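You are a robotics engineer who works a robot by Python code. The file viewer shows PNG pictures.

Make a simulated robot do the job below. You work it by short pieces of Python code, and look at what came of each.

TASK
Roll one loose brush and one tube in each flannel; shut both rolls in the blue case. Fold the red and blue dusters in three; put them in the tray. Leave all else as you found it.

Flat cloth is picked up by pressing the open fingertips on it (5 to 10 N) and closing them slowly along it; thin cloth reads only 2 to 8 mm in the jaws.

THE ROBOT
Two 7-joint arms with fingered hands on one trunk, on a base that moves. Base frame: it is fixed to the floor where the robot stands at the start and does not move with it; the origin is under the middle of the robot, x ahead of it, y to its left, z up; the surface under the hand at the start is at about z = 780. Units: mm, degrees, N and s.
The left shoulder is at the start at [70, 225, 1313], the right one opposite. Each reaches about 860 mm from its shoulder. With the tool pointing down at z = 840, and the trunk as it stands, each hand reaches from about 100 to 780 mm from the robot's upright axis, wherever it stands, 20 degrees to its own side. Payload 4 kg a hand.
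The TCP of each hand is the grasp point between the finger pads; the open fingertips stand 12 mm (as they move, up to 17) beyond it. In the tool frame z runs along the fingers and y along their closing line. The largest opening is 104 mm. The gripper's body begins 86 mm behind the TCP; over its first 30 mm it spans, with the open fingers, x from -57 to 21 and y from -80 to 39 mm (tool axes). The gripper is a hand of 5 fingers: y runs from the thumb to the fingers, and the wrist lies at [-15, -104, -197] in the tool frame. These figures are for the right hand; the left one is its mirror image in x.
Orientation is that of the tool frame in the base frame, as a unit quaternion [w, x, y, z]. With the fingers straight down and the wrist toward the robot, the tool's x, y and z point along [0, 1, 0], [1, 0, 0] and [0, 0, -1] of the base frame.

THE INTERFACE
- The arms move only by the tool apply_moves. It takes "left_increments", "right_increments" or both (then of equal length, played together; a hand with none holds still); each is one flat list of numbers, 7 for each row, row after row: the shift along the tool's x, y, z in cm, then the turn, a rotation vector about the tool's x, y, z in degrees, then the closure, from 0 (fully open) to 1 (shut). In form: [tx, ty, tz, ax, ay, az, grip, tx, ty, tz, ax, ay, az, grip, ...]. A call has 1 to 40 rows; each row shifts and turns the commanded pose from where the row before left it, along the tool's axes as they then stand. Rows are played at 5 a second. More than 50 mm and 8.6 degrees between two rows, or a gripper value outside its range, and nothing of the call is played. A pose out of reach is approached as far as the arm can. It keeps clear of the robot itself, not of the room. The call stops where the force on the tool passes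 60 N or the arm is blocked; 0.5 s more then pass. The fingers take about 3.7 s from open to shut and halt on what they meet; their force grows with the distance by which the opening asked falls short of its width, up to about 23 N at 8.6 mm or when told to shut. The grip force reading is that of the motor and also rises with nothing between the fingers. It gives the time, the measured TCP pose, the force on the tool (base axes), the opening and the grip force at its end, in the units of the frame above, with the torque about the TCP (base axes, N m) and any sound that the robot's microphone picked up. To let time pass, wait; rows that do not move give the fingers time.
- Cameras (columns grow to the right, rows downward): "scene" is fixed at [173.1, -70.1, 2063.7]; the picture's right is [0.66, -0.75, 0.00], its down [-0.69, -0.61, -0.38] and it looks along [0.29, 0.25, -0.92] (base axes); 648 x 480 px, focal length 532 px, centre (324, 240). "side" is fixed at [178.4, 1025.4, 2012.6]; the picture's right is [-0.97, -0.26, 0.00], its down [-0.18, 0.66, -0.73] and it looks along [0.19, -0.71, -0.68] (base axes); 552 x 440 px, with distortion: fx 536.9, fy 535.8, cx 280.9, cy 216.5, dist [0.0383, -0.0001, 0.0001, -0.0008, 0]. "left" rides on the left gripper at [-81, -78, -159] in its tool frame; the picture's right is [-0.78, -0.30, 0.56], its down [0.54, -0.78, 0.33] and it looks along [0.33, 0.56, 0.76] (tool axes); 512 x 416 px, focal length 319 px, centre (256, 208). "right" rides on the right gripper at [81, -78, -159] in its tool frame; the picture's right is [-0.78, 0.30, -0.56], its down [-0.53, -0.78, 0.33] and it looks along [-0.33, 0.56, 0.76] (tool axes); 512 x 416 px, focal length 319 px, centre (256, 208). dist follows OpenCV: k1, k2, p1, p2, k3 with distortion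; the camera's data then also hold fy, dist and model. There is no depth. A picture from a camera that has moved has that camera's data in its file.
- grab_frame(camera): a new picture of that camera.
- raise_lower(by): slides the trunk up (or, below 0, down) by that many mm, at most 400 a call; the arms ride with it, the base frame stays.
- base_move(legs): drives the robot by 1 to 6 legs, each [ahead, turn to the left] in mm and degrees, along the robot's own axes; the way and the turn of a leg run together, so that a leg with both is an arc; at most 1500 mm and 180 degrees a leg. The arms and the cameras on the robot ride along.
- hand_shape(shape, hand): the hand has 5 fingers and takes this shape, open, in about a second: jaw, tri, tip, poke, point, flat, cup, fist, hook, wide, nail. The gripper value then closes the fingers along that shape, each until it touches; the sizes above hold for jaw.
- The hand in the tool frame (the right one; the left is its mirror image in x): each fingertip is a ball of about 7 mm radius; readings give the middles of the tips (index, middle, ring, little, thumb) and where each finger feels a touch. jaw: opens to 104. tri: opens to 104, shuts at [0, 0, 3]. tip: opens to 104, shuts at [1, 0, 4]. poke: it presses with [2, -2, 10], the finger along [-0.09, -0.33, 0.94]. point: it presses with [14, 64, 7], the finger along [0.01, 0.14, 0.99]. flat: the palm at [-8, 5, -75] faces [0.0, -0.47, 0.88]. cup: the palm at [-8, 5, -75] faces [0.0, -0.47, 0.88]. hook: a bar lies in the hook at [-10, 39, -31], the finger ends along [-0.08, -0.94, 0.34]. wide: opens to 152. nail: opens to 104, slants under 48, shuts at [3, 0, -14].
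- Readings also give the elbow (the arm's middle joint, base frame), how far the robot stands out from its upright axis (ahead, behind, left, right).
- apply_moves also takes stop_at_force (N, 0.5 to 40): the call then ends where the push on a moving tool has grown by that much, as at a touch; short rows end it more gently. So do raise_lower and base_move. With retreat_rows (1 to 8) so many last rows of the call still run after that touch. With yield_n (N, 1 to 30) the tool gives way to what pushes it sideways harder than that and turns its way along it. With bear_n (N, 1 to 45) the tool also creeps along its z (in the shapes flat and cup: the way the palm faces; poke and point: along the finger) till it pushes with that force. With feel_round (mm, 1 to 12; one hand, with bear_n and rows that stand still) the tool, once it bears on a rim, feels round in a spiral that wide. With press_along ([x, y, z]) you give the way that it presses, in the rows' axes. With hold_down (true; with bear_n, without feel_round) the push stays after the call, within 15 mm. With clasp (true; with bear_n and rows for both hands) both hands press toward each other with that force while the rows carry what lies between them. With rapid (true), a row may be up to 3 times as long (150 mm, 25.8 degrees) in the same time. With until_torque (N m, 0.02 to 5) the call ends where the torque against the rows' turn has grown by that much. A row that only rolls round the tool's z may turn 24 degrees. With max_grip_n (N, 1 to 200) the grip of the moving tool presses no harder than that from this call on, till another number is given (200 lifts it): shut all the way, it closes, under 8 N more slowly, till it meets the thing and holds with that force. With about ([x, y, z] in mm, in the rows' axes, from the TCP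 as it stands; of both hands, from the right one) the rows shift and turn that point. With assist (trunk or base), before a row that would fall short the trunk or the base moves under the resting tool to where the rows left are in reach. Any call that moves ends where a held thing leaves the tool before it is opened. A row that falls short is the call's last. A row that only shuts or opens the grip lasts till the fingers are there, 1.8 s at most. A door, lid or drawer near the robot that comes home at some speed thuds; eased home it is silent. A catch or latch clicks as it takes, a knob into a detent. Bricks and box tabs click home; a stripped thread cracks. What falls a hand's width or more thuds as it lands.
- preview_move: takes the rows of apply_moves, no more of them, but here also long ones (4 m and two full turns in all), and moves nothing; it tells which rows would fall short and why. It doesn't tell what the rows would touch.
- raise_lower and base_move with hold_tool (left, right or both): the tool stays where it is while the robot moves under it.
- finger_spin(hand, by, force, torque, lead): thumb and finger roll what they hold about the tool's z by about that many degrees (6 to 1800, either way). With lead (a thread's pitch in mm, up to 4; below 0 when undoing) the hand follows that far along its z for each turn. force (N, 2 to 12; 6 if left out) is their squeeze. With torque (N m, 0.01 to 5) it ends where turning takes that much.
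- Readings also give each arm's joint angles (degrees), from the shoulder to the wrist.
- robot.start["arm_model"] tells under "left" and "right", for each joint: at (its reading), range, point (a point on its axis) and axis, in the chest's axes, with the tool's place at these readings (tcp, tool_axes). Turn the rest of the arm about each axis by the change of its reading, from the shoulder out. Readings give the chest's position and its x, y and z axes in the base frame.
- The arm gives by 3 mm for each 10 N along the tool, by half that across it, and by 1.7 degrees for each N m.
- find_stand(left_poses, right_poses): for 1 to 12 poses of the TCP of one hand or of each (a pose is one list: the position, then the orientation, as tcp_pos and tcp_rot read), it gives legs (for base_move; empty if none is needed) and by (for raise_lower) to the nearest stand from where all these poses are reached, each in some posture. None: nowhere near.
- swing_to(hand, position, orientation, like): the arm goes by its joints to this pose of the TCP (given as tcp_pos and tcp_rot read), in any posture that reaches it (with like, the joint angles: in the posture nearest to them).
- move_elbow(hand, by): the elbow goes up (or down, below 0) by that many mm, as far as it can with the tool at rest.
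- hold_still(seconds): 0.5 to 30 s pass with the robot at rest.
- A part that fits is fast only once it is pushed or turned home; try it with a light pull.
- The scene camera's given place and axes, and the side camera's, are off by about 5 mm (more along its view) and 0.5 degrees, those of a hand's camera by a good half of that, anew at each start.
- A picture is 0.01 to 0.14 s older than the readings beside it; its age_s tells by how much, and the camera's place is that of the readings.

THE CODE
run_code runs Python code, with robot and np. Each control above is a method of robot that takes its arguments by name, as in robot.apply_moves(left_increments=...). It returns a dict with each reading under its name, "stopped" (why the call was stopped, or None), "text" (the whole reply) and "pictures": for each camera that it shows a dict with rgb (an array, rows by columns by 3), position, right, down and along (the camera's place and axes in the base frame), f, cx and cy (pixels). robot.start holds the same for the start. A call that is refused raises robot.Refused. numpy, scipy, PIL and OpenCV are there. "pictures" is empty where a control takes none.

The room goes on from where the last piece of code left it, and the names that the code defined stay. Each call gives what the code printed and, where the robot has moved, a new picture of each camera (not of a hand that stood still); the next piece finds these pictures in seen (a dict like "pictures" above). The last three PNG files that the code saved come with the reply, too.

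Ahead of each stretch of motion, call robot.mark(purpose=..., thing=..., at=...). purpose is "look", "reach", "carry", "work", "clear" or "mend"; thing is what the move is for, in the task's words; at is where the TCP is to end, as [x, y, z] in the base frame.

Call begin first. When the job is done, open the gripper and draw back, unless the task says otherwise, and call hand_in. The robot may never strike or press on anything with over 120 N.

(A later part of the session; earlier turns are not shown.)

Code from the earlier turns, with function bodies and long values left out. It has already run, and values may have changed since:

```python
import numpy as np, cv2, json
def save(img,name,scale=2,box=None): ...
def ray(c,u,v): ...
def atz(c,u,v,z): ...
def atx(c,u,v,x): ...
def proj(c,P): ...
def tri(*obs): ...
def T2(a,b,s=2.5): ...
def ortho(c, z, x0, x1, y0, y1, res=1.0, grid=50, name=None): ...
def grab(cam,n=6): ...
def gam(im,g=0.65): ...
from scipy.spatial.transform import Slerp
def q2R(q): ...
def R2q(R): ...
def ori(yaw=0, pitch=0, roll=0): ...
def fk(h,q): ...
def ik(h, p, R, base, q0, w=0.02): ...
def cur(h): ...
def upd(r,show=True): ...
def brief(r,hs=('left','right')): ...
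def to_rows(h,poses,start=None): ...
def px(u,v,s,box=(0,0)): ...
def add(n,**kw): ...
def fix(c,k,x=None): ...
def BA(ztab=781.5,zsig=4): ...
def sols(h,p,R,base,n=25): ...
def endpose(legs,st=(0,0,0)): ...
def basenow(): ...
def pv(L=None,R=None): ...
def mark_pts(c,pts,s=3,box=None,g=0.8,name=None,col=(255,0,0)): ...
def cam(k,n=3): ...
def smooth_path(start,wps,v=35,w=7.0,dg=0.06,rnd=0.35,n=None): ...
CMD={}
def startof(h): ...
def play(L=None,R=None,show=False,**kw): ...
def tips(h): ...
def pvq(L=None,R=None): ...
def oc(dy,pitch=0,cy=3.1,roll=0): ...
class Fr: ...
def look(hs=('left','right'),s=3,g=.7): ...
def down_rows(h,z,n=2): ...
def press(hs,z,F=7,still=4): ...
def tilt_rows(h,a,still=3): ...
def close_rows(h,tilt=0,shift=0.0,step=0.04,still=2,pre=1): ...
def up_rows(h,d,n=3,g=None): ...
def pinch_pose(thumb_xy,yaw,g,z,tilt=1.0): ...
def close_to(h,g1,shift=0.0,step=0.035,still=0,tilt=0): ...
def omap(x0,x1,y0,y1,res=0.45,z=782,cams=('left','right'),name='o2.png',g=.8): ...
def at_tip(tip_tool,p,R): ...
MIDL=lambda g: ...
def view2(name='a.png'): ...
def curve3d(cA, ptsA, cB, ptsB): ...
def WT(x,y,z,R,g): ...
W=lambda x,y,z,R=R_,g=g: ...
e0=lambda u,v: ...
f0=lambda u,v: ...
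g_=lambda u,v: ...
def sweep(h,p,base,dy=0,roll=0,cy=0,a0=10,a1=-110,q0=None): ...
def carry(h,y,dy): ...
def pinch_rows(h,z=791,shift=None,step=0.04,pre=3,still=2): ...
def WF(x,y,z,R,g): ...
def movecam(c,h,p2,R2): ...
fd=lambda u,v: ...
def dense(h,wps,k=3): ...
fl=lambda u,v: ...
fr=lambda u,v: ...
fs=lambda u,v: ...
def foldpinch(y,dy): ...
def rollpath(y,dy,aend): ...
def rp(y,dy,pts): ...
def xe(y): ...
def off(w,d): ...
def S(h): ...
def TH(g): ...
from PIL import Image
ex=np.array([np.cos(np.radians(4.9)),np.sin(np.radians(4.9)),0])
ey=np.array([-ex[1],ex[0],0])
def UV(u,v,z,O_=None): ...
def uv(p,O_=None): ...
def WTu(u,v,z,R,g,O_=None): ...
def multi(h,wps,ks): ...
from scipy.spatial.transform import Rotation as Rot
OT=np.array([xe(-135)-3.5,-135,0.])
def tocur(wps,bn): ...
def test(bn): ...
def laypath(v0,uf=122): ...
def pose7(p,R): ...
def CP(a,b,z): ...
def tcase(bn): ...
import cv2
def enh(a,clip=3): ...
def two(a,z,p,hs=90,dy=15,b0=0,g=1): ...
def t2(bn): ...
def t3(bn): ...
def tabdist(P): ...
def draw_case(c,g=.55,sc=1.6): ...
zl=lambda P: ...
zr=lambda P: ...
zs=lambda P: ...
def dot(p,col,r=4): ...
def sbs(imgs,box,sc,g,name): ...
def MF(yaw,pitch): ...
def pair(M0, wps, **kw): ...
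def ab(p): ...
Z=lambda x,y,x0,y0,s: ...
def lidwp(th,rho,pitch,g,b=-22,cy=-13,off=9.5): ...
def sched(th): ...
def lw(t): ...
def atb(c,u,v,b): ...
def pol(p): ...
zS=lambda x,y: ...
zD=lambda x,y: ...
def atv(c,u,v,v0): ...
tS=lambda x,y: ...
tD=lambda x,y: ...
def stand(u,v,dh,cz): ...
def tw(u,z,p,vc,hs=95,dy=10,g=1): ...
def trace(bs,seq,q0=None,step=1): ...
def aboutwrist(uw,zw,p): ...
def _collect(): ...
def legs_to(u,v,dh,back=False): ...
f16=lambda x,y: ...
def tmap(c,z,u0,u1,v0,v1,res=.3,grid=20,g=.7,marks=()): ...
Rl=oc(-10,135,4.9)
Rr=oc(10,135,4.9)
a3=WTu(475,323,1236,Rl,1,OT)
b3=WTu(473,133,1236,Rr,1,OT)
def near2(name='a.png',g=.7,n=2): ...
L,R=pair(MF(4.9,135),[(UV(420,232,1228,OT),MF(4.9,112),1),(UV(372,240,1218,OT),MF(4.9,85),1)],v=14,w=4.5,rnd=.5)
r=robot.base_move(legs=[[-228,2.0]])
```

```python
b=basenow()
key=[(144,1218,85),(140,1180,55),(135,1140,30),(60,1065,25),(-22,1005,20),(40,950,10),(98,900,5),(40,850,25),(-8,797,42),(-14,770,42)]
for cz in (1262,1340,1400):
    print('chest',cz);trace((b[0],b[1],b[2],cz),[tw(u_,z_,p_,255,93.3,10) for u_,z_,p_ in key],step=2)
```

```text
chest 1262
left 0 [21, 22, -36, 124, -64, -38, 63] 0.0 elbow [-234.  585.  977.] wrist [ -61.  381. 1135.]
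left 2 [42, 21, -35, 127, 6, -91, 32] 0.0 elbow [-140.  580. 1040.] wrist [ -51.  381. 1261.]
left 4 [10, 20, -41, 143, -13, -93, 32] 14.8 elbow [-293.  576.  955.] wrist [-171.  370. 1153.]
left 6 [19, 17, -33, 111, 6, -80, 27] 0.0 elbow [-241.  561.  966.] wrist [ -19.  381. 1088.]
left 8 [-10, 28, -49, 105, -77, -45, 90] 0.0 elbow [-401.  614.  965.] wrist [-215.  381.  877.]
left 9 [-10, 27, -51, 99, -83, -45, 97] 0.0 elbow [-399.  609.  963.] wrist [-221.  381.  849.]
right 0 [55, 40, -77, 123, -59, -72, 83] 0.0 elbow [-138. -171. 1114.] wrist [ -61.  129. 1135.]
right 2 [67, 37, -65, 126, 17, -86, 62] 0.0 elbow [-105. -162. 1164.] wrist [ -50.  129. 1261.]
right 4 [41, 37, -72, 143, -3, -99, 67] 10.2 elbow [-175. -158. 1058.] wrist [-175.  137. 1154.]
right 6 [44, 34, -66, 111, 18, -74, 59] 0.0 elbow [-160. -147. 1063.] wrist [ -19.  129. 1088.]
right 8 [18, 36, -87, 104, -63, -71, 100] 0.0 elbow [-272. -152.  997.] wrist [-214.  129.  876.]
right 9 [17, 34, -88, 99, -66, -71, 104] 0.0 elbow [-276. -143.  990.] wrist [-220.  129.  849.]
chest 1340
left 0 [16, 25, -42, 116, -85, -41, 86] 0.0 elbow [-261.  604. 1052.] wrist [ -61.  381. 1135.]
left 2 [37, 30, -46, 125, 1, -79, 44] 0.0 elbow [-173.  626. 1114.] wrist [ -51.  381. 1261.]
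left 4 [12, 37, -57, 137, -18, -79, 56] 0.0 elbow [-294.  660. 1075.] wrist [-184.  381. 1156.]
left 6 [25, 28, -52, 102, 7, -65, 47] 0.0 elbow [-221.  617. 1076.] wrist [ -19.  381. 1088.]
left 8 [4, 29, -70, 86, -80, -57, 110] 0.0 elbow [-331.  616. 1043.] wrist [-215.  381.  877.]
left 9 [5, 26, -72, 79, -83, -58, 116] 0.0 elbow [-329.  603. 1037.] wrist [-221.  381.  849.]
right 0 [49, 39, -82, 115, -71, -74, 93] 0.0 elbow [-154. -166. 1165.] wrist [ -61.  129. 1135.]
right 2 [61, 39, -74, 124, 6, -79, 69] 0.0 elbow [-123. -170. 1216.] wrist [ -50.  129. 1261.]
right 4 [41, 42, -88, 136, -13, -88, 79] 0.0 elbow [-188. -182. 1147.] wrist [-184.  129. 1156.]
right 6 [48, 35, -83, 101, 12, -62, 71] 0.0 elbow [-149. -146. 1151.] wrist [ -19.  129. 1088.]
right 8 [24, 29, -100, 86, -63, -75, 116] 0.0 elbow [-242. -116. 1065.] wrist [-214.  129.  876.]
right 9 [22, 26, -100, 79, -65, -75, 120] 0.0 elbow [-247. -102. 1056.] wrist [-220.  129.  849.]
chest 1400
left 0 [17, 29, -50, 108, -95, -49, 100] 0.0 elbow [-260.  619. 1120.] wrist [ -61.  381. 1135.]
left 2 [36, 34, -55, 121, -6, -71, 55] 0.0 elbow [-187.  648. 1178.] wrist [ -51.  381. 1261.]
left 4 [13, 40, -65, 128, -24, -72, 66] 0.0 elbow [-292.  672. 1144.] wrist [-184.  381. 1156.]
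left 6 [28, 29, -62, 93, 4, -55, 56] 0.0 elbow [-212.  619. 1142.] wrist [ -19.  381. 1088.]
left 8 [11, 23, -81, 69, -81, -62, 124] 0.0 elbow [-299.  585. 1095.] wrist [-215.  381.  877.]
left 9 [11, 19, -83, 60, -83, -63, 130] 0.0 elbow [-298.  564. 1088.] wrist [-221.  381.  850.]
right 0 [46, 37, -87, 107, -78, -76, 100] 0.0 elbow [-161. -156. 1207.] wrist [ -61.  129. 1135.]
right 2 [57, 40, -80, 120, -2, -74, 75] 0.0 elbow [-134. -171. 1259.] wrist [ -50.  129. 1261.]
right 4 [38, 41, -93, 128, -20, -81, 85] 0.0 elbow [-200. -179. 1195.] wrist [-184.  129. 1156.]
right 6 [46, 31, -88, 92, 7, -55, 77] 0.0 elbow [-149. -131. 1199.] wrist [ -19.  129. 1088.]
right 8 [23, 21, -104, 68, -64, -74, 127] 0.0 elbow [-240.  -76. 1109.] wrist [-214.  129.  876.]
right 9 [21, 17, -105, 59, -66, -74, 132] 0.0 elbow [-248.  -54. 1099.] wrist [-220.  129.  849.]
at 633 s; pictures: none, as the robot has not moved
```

```python
robot.mark(purpose='carry',thing='blue duster',at=[float(x) for x in UV(115,162,1165,OT)])
r=robot.raise_lower(by=90,hold_tool='both');upd(r,False);CMD.clear();brief(r);print(basenow())
pl,Rl,_=S('left');pr,Rr,_=S('right')
w=tw(112,1168,20,255,93.3,10)
L=smooth_path(S('left'),[w[0]],w=5);R=smooth_path(S('right'),[w[1]],n=len(L))
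print(len(L),np.round([np.linalg.norm(a[0]-b_[0]) for a,b_ in zip(L,R)],1))
if pvq(L,R):
    r=play(L,R)
    cs=cam('scene',1);cd=cam('side',1)
    save(gam(cd['rgb'],.7),'a.png',5,(290,170,430,370));save(gam(cs['rgb'],.7),'b.png',5,(150,240,370,430))
```

```text
t 635.6 stopped None
  left [274.5, 234.8, 1216.4] F [-1.4, 2.9, -2.2] gap 2.6 gf 23.0 q [11.8, 22.5, -37.8, 115.1, -90.9, -38.4, 87.7]
  right [295.4, 49.3, 1218.4] F [-1.3, 0.7, 1.7] gap 5.2 gf 22.4 q [48.4, 38.1, -82.8, 113.3, -72.7, -71.9, 95.6]
(-284.8, 77.1, 4.9, 1350.9)
15 [186.7 186.7 186.7 186.6 186.6 186.6 186.6 186.6 186.6 186.6 186.6 186.6 186.6 186.6 186.6]
PREVIEW 15 every row is in reach
t 639.3 stopped None
  left [244.6, 220.7, 1168.7] F [0.0, 0.8, -0.4] gap 2.3 gf 23.2 q [34.1, 17.2, -32.2, 126.4, 6.7, -94.6, 28.8]
  right [261.3, 35.8, 1169.1] F [-0.1, 0.8, 1.7] gap 4.1 gf 23.2 q [61.6, 37.9, -65.1, 126.1, 21.5, -86.7, 62.5]
   err left [-0.3 -0.9  0.7] 0.2
   err right [0.4 0.1 1.1] 0.3
    ["left joints allow a turn about the tool's z of: [240.0, -60.0]", "right joints allow a turn about the tool's z of: [40.0, -240.0]"]
at 640 s; pictures: scene, right, left, side, a.png, b.png
```

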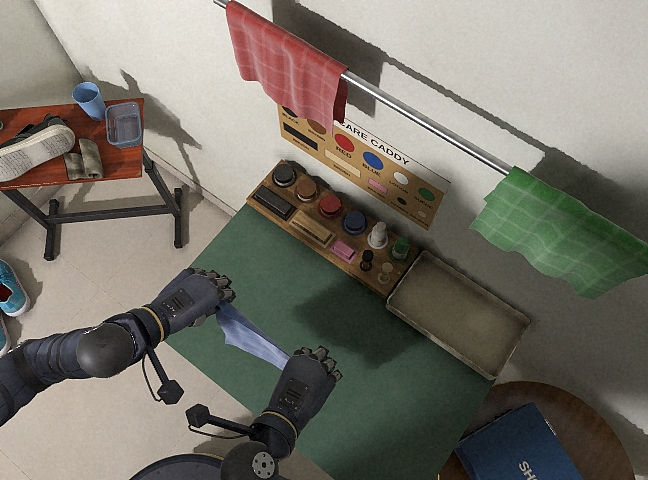

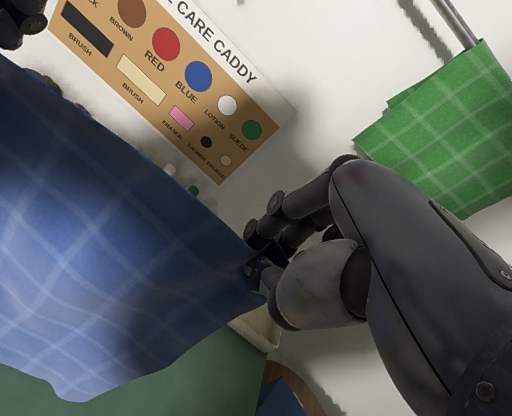

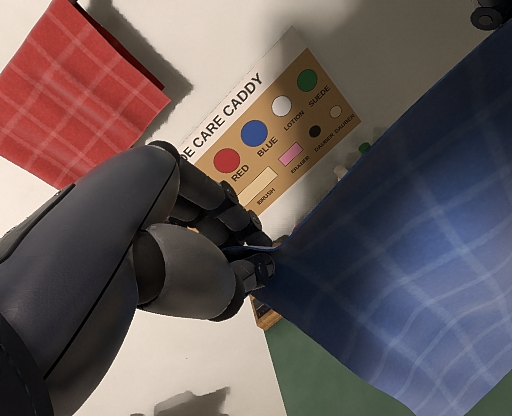

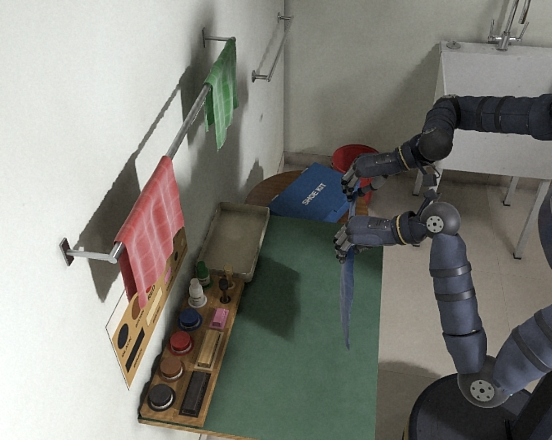

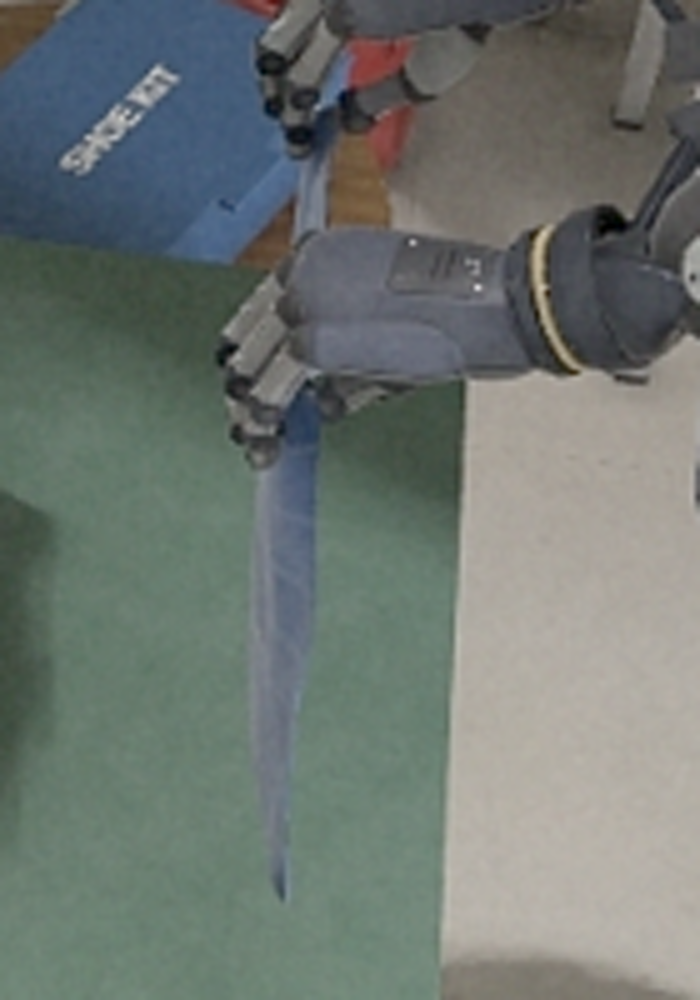

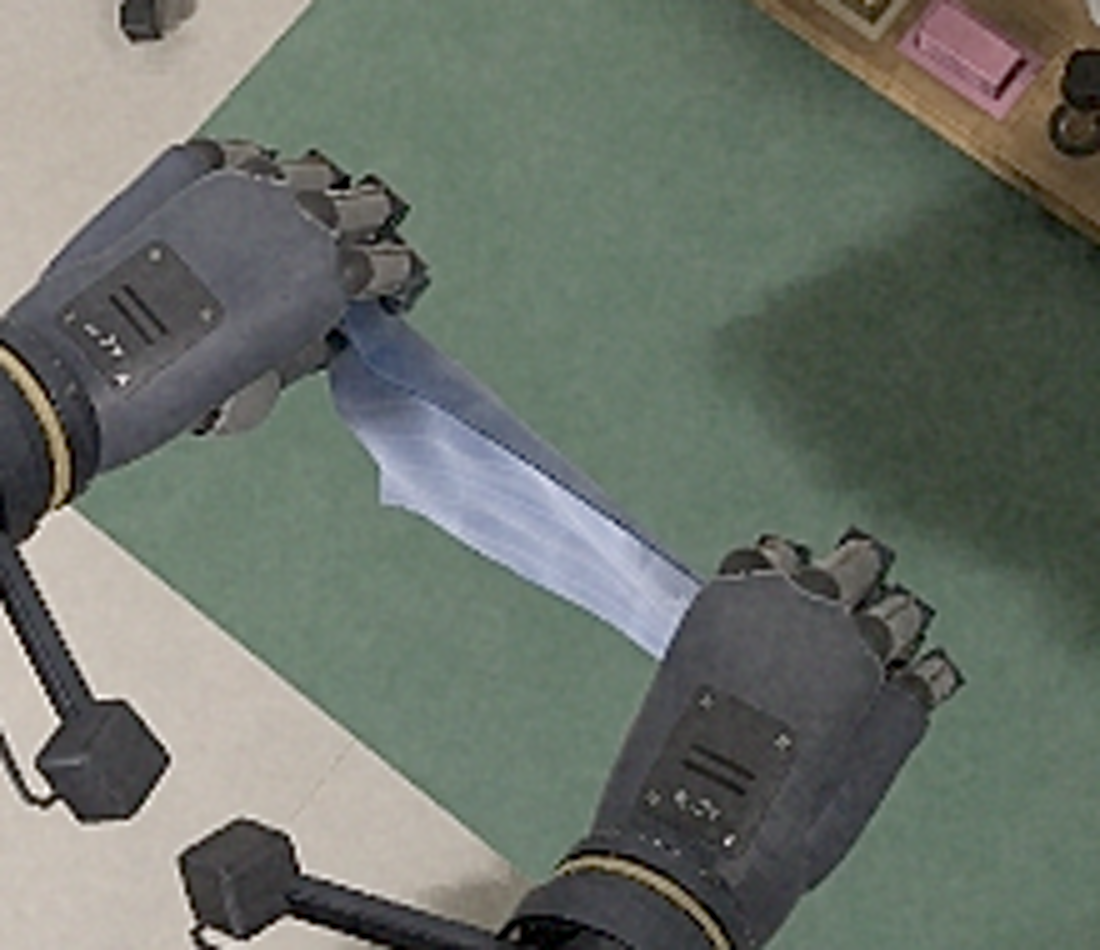

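```python
r=robot.hold_still(seconds=4);upd(r,False)
cs=cam('scene',1);cd=cam('side',1);cl=cam('left',1);cr=cam('right',1)
save(gam(cd['rgb'],.7),'a.png',5,(290,170,430,370));save(gam(cs['rgb'],.7),'b.png',5,(150,240,370,430))
Image.fromarray(np.hstack([cv2.resize(gam(c['rgb'],.6),None,fx=1.6,fy=1.6,interpolation=cv2.INTER_CUBIC) for c in (cl,cr)])).save('c.png')
```

```text
at 644 s; pictures: scene, side, a.png, b.png, c.png
```

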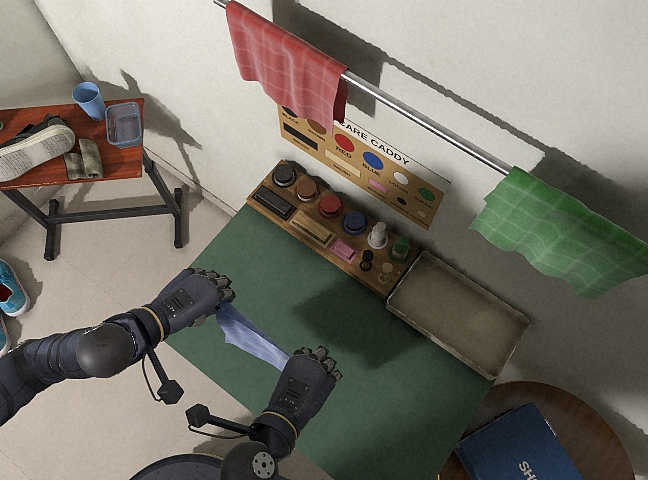

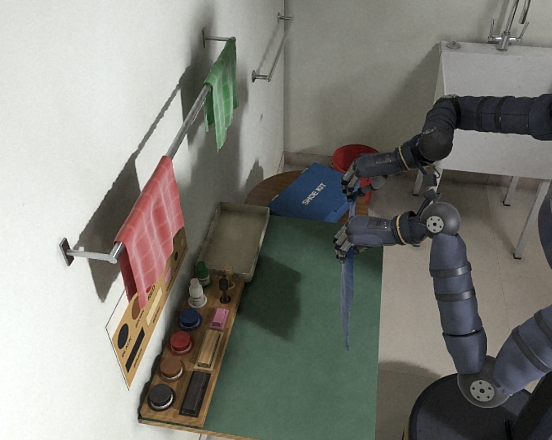

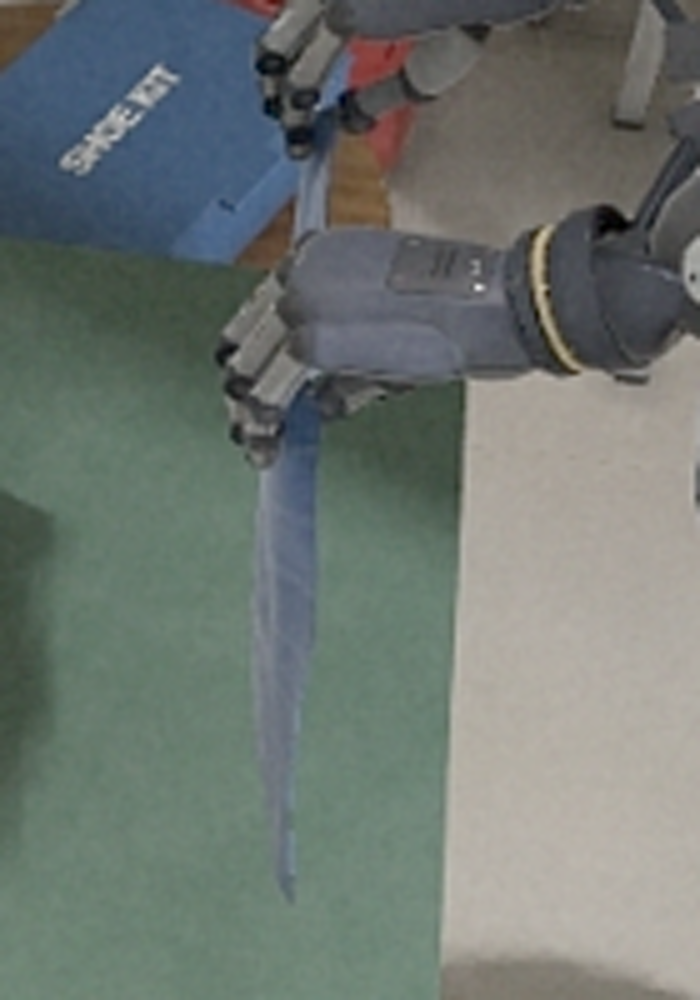

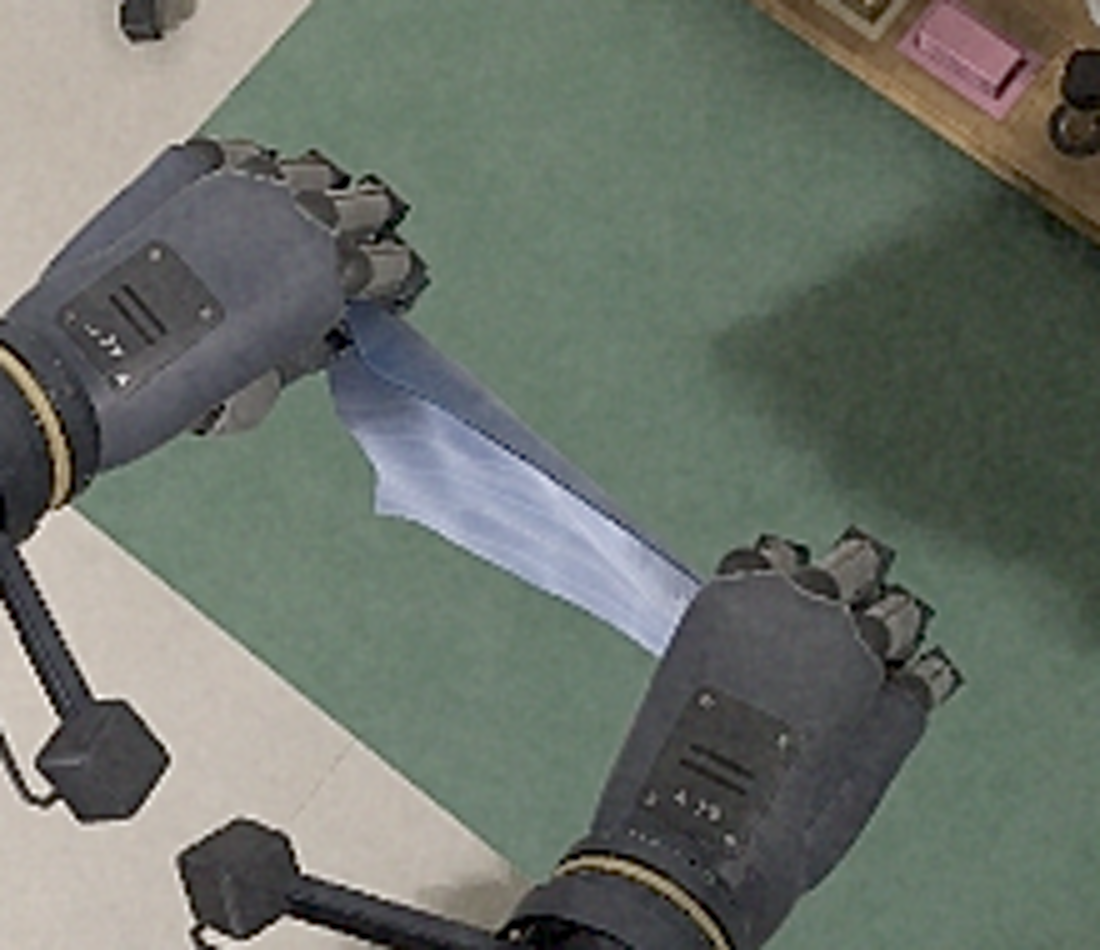

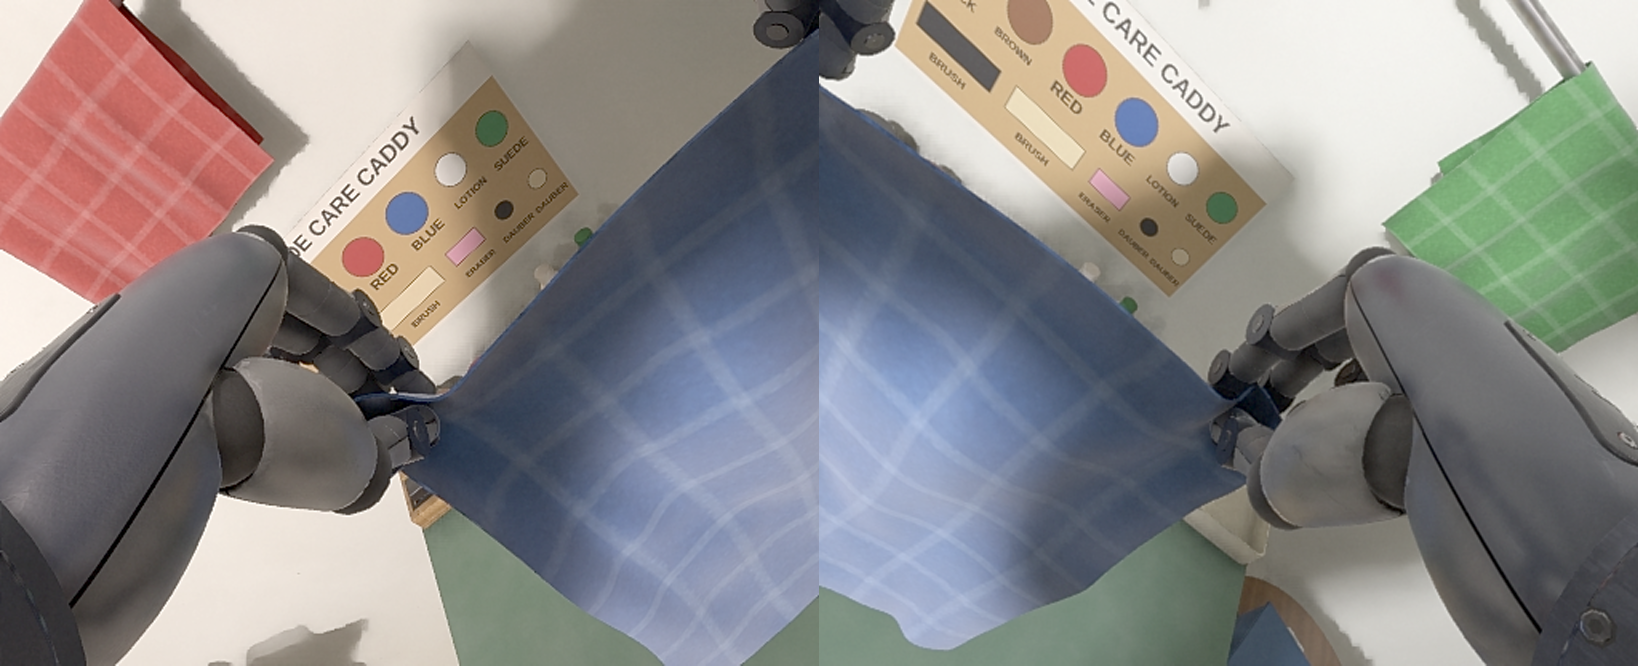

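```python
p,e=tri((cs,*Z(376,513,150,240,5)),(cd,*Z(291,903,290,170,5)));print('B left',uv(p,OT),e)
print('B hem',[tuple(uv(p,OT).astype(int).tolist()) for p,e in curve3d(cr,[f16(x-819,y) for x,y in [(822,587),(860,602),(892,618),(915,643)]],cs,[Z(x,y,150,240,5) for x,y in [(376,513),(410,517),(480,560),(580,605),(655,655),(700,690)]])])
print('A hem',[tuple(uv(p,OT).astype(int).tolist()) for p,e in curve3d(cs,[Z(x,y,150,240,5) for x,y in [(400,385),(480,425),(560,478),(640,540)]],cl,[f16(x,y) for x,y in [(440,398),(470,375),(560,270),(660,175),(760,85),(819,30)]])])
print(uv(cur('left')[0],OT),uv(cur('right')[0],OT))
```

```text
B left [ 82. 385. 859.] [0.3, 0.3]
B hem [(109, 233, 845), (102, 214, 886), (93, 202, 937), (83, 193, 976)]
A hem [(101, 319, 1178), (107, 289, 1179), (109, 256, 1181), (108, 223, 1183)]
[ 112.  348. 1169.] [ 112.  162. 1169.]
at 644 s; pictures: none, as the robot has not moved
```

```python
for z in (820,835,850,865):
    print(z,'side',uv(atz(cd,*Z(291,903,290,170,5),z),OT),'scene',uv(atz(cs,*Z(376,513,150,240,5),z),OT),'right corner',uv(atz(cr,*f16(945-819,649),z),OT),'right hem',uv(atz(cr,*f16(3,587),z),OT))
def vmap(c,u0,v0,v1,z0,z1,res=.5,g=.6):
    zs_=np.arange(z1,z0,-res);vs=np.arange(v1,v0,-res);Zz,V=np.meshgrid(zs_,vs,indexing='ij')
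    Pn=OT+u0*ex+V.reshape(-1,1)*ey;Pn[:,2]=Zz.ravel()
    q=proj(c,Pn).astype(np.float32)
    im=np.ascontiguousarray(gam(cv2.remap(c['rgb'],q[:,0].reshape(V.shape),q[:,1].reshape(V.shape),cv2.INTER_CUBIC),g))
    for z in range(int(np.ceil(z0/50)*50),int(z1),50): cv2.putText(im,'-%d'%z,(0,int((z1-z)/res)+4),0,.4,(255,255,0),1)
    for y in range(int(np.ceil(v0/50)*50),int(v1),50): cv2.putText(im,'|%d'%y,(int((v1-y)/res),12),0,.4,(255,255,0),1)
    return im
Image.fromarray(np.hstack([vmap(c,115,100,420,760,1210) for c in (cl,cr)])).save('a.png')
```

```text
820 side [ 82. 359. 820.] scene [ 84. 396. 820.] right corner [123. 136. 820.] right hem [117. 234. 820.]
835 side [ 82. 369. 835.] scene [ 83. 392. 835.] right corner [119. 139. 835.] right hem [112. 233. 835.]
850 side [ 82. 379. 850.] scene [ 83. 387. 850.] right corner [114. 142. 850.] right hem [107. 233. 850.]
865 side [ 83. 389. 865.] scene [ 82. 383. 865.] right corner [109. 145. 865.] right hem [102. 233. 865.]
at 644 s; pictures: a.png
```

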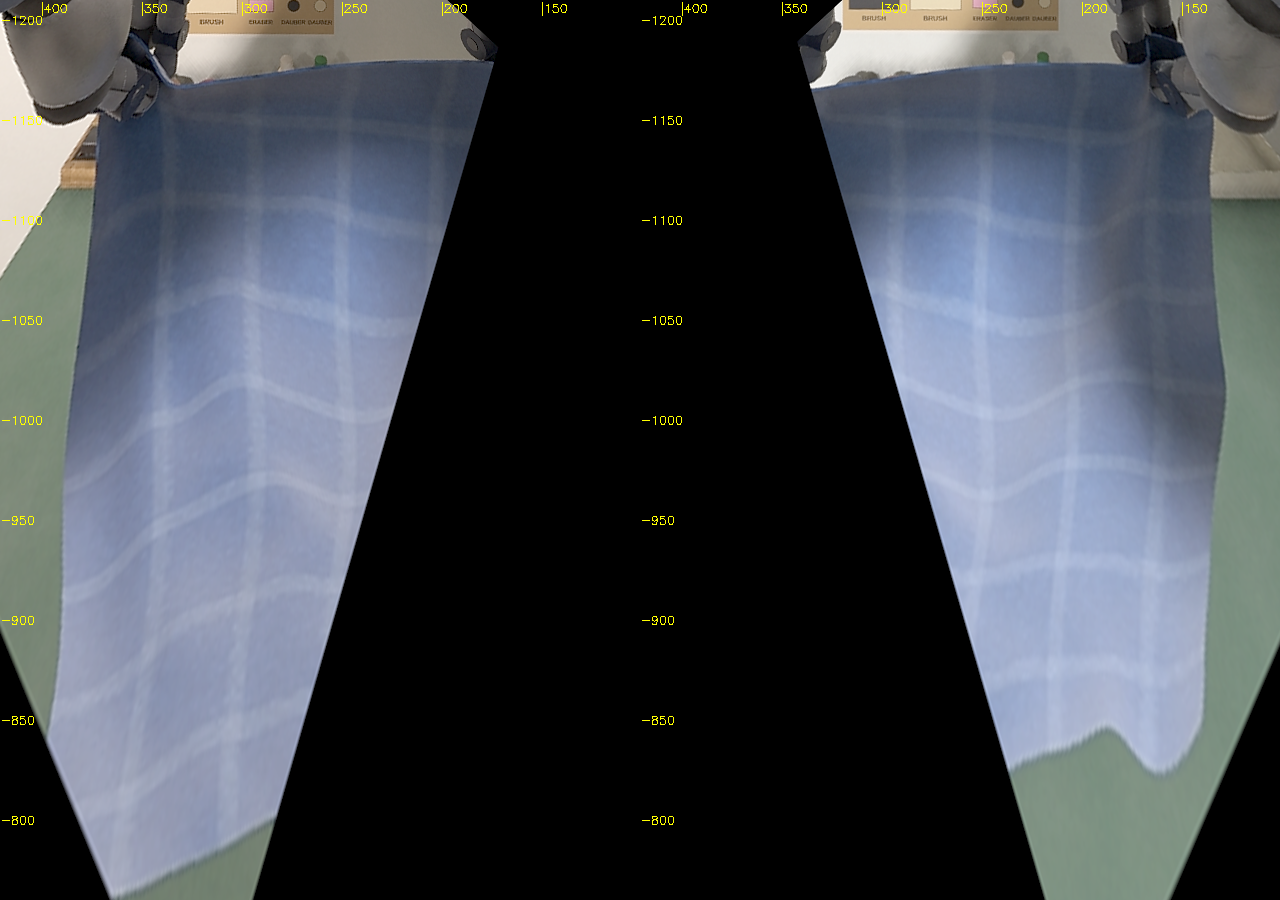

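```python
VC=255
def pw(u_,z_,p_,s=1): return (UV(u_,VC,z_,OT),MF(4.9,p_),s)
L,R=pair(MF(4.9,20),[pw(122,1135,20),pw(116,1118,20),pw(80,1100,20),pw(42,1086,20)],v=9,rnd=.6)
print(len(L))
if pvq(L,R):
    robot.mark(purpose='work',thing='blue duster',at=[float(x) for x in UV(-8,VC-93,800,OT)])
    r=play(L,R)
    cs=cam('scene',3);cd=cam('side',3)
    def fixmaps(name='a.png',u0=-50,u1=190,z=782,n=4):
        Image.fromarray(np.hstack([tmap(cam(k,n),z,u0,u1,VC-165,VC+165,.42,g=.75) for k in ('scene','side')])).save(name)
    fixmaps()
```

```text
17
PREVIEW 17 every row is in reach
t 648.0 stopped None
  left [174.5, 215.0, 1086.2] F [1.7, 2.6, 0.4] gap 2.3 gf 23.1 q [15.7, 23.1, -38.2, 135.3, -5.3, -85.8, 34.6]
  right [190.9, 30.0, 1086.9] F [-0.1, 1.0, 0.6] gap 4.1 gf 23.0 q [49.3, 40.9, -74.2, 134.8, 4.4, -87.6, 70.4]
   err left [-0.7 -0.6  0.2] 0.2
   err right [-0.2  0.3  0.9] 0.2
    ["left joints allow a turn about the tool's z of: [290.0, -60.0]", "right joints allow a turn about the tool's z of: [60.0, -280.0]"]
at 649 s; pictures: scene, right, left, side, a.png
```

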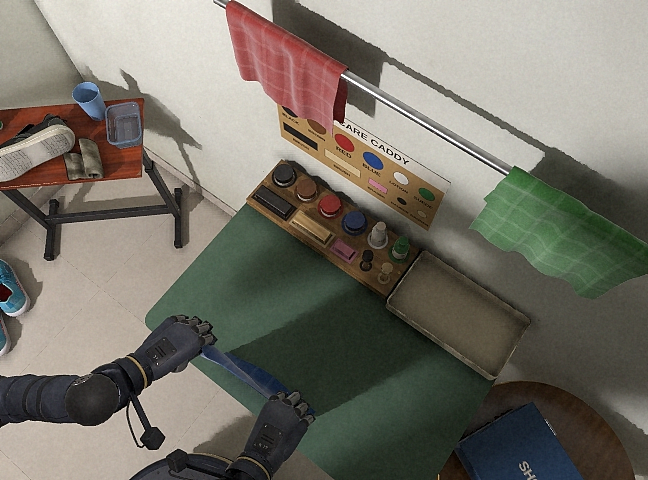

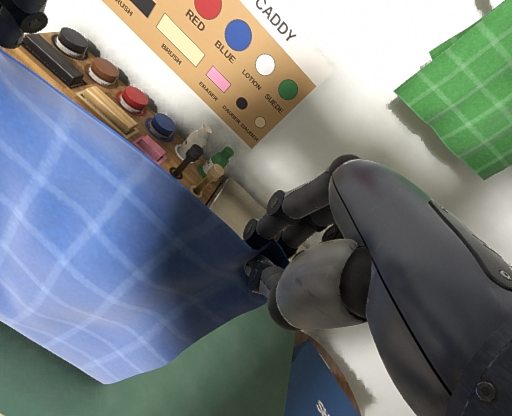

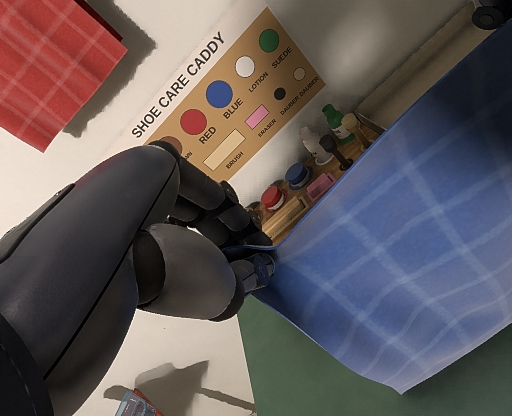

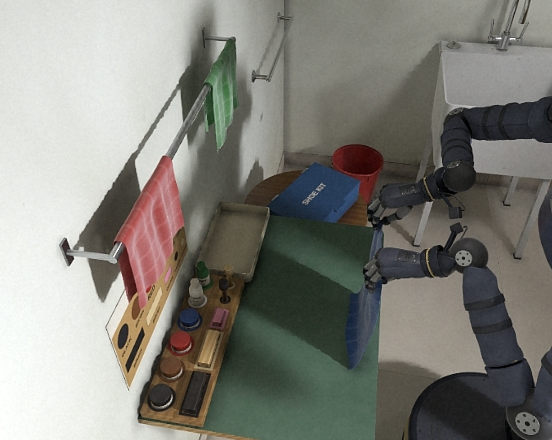

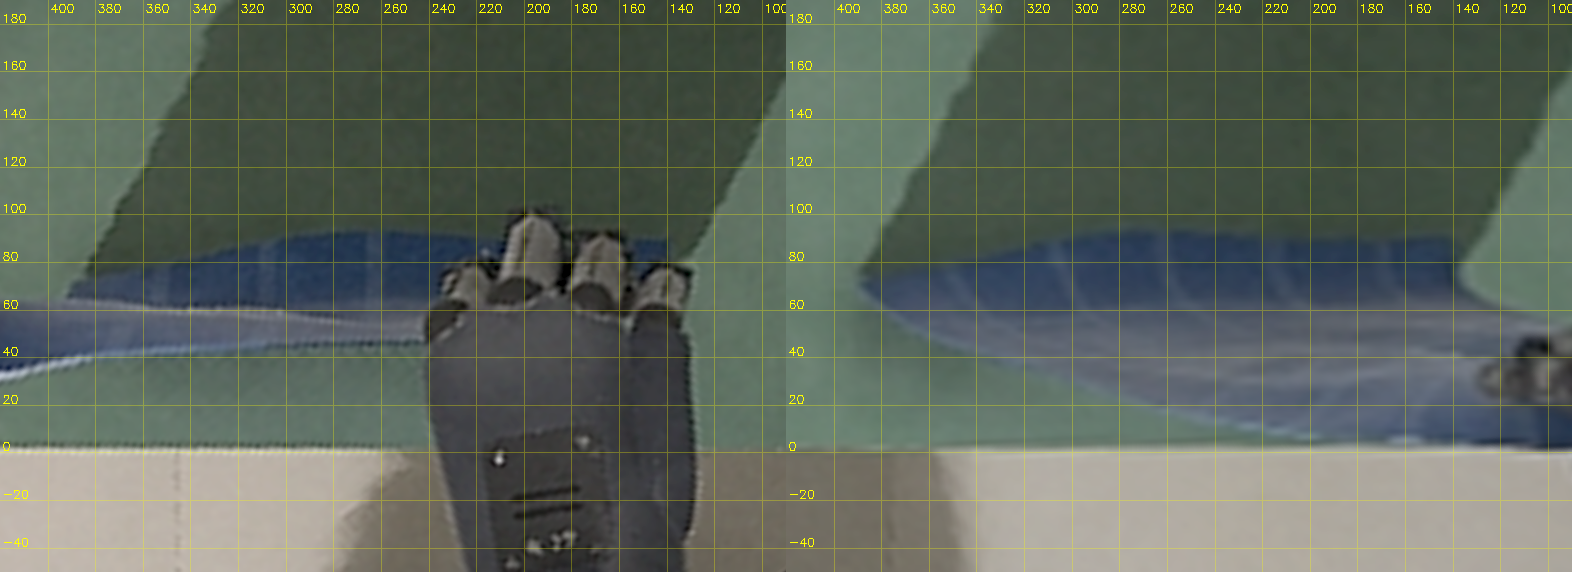

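```python
cl=cam('left',3);cr=cam('right',3);cd=cam('side',6)
Image.fromarray(np.hstack([vmap(c,48,100,420,760,1130,.45) for c in (cl,cr)])).save('a.png')
print('L corner',uv(tri((cl,403,393),(cd,354,368.5))[0],OT),'foot L',[uv(atz(cl,*q,783),OT) for q in [(403,393),(450,360),(511,322)]],'foot R',[uv(atz(cr,*q,783),OT) for q in [(0,322),(50,352),(105,383)]])
near2('b.png',.55);save(gam(cd['rgb'],.6),'c.png',6,(330,190,420,380))
```

```text
L corner [ 60. 388. 786.] foot L [array([ 61., 389., 783.]), array([ 63., 323., 783.]), array([ 62., 248., 783.])] foot R [array([ 62., 265., 783.]), array([ 64., 204., 783.]), array([ 68., 132., 783.])]
at 649 s; pictures: a.png, b.png, c.png
```

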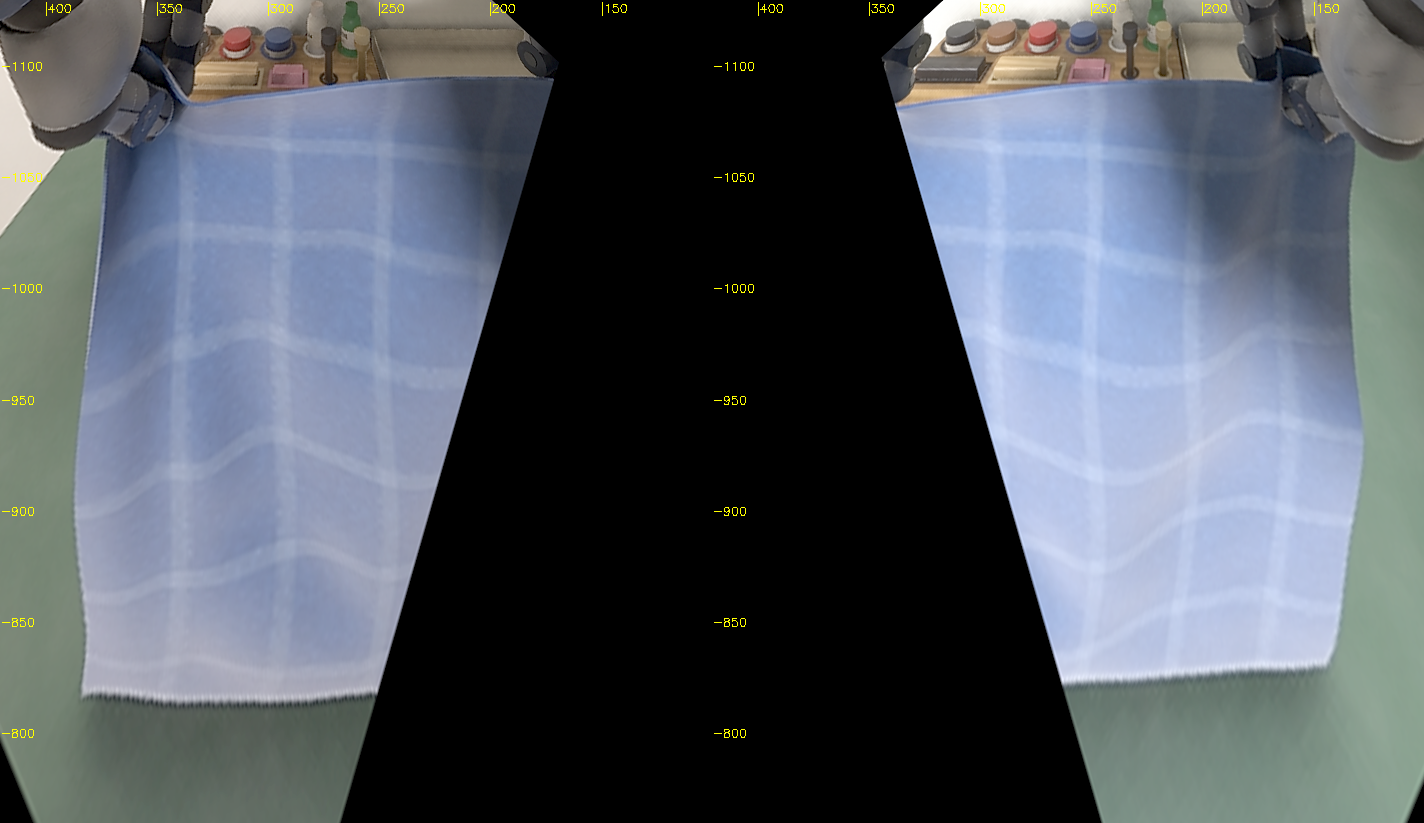

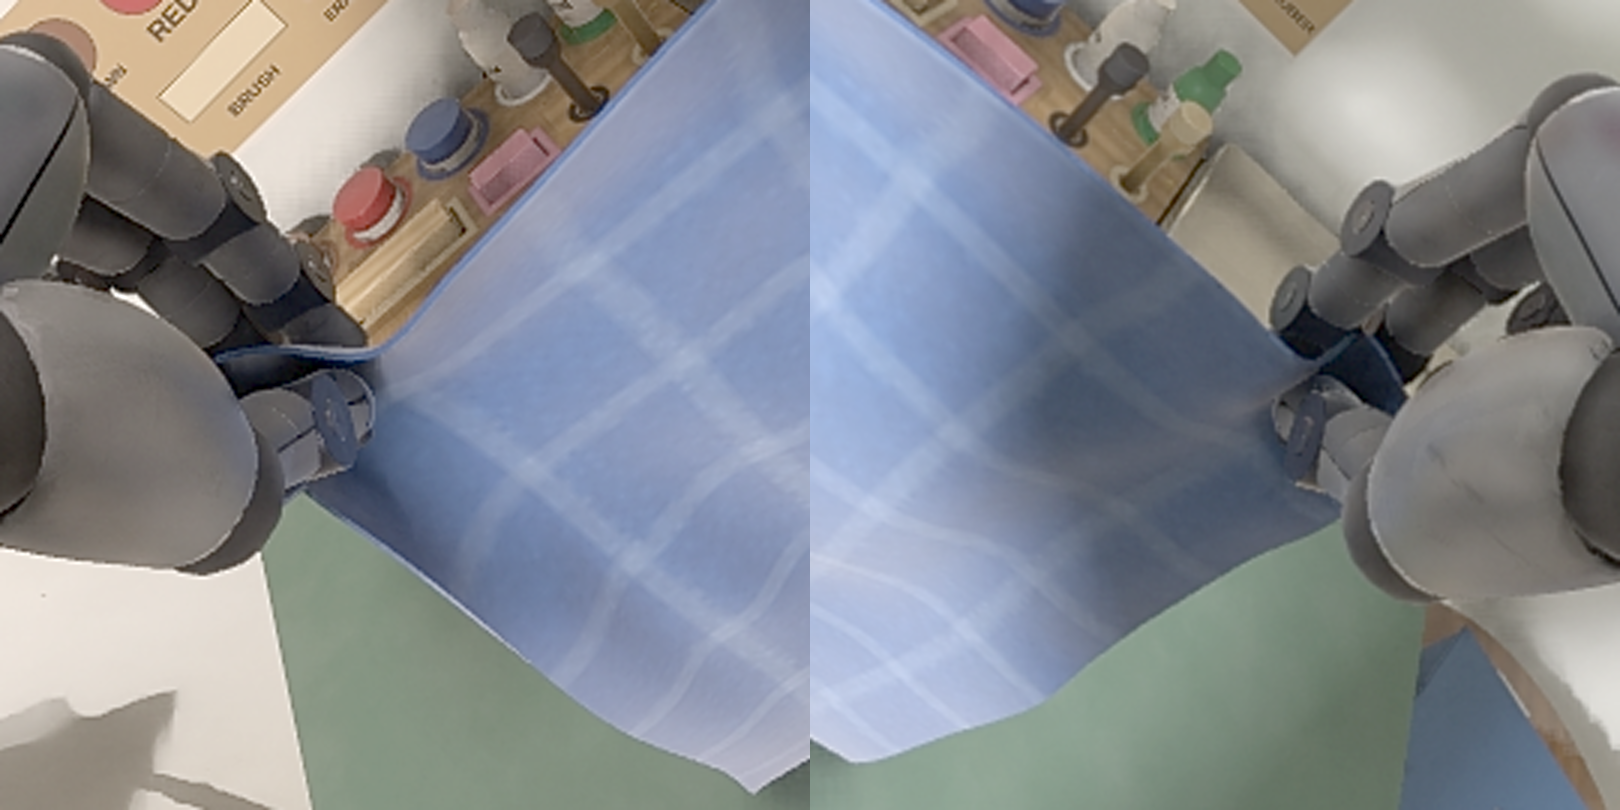

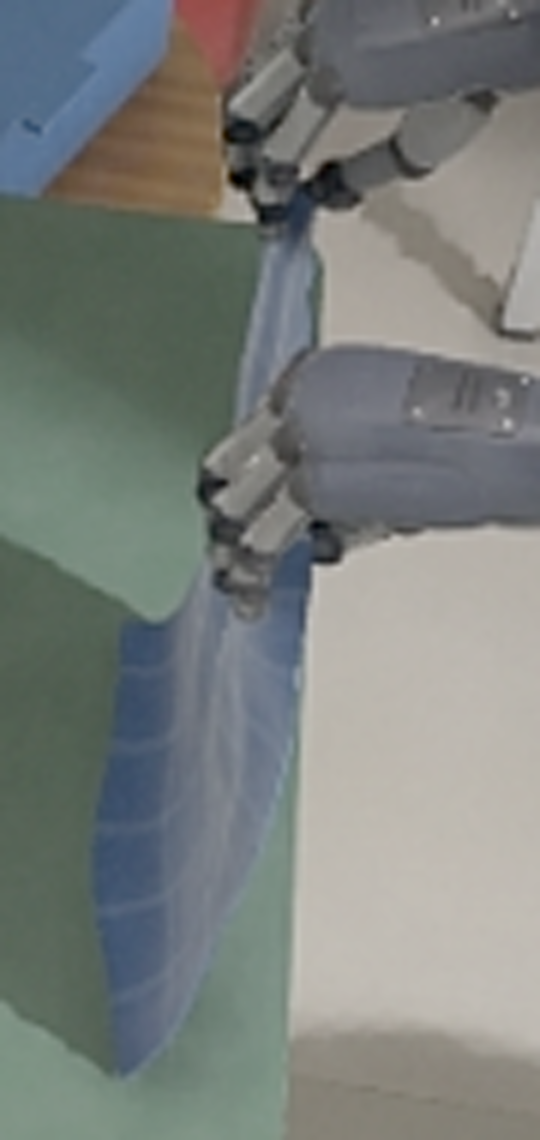

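```python
VC=262
def hw(u_,z_,p_,du=0,dz=-13,g=1,hs=93.1,dy=10):
    return (UV(u_+du,VC+hs,z_+dz,OT),oc(-dy,p_,4.9),g),(UV(u_,VC-hs,z_,OT),oc(dy,p_,4.9),g)
def both(ws,**kw):
    R=smooth_path(S('right'),[w[1] for w in ws],**kw)
    # same timing for the left hand
    st=S('right');K=[st]+[w[1] for w in ws];KL=[S('left')]+[w[0] for w in ws]
    v_=kw.get('v',35);w_=kw.get('w',7.);dg=kw.get('dg',.06);rnd=kw.get('rnd',.35)
    d=[max(np.linalg.norm(b_[0]-a[0])/v_,np.degrees((a[1].inv()*b_[1]).magnitude())/w_,abs(b_[2]-a[2])/dg,1e-3) for a,b_ in zip(K,K[1:])]
    T=np.r_[0,np.cumsum(d)];N=len(R);uu=np.arange(1,N+1)/N;a=min(.45,1.5/N)
    s=np.where(uu<a,uu*uu/(2*a),np.where(uu>1-a,1-a-(1-uu)**2/(2*a),uu-a/2))/(1-a)*T[-1]
    Pp=np.array([k_[0] for k_ in KL]);G=np.array([k_[2] for k_ in KL]);sl=Slerp(T,Rot.concatenate([k_[1] for k_ in KL]));L=[]
    for t in s:
        t=min(t,T[-1]);h_=min(rnd*3,t,T[-1]-t);ts=np.clip(t+np.linspace(-h_,h_,7),0,T[-1])
        L.append((np.array([np.interp(ts,T,Pp[:,i]).mean() for i in range(3)]),sl(t),float(np.interp(t,T,G))))
    return L,R
L,R=both([hw(34,1068,18),hw(-22,1004,14)],v=9,rnd=.5)
print(len(L))
if pvq(L,R):
    robot.mark(purpose='work',thing='blue duster',at=[float(x) for x in UV(-8,VC-93,800,OT)])
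    r=play(L,R);fixmaps()
    save(gam(cam('side',4)['rgb'],.6),'c.png',6,(320,200,430,390))
```

```text
14
PREVIEW 14 every row is in reach
t 651.9 stopped None
  left [110.5, 216.4, 991.8] F [0.4, -1.2, -0.1] gap 2.3 gf 23.3 q [0.0, 28.7, -41.9, 134.3, -13.3, -75.5, 41.1]
  right [126.6, 31.3, 1004.5] F [0.4, 0.4, 1.6] gap 3.8 gf 23.0 q [39.6, 40.5, -82.7, 134.6, -5.5, -87.2, 76.0]
   err left [-0.4 -0.5  0.8] 0.5
   err right [-0.2 -0.1  0.5] 0.2
    ["left joints allow a turn about the tool's z of: [310.0, -70.0]", "right joints allow a turn about the tool's z of: [70.0, -310.0]"]
at 652 s; pictures: scene, right, left, side, a.png, c.png
```

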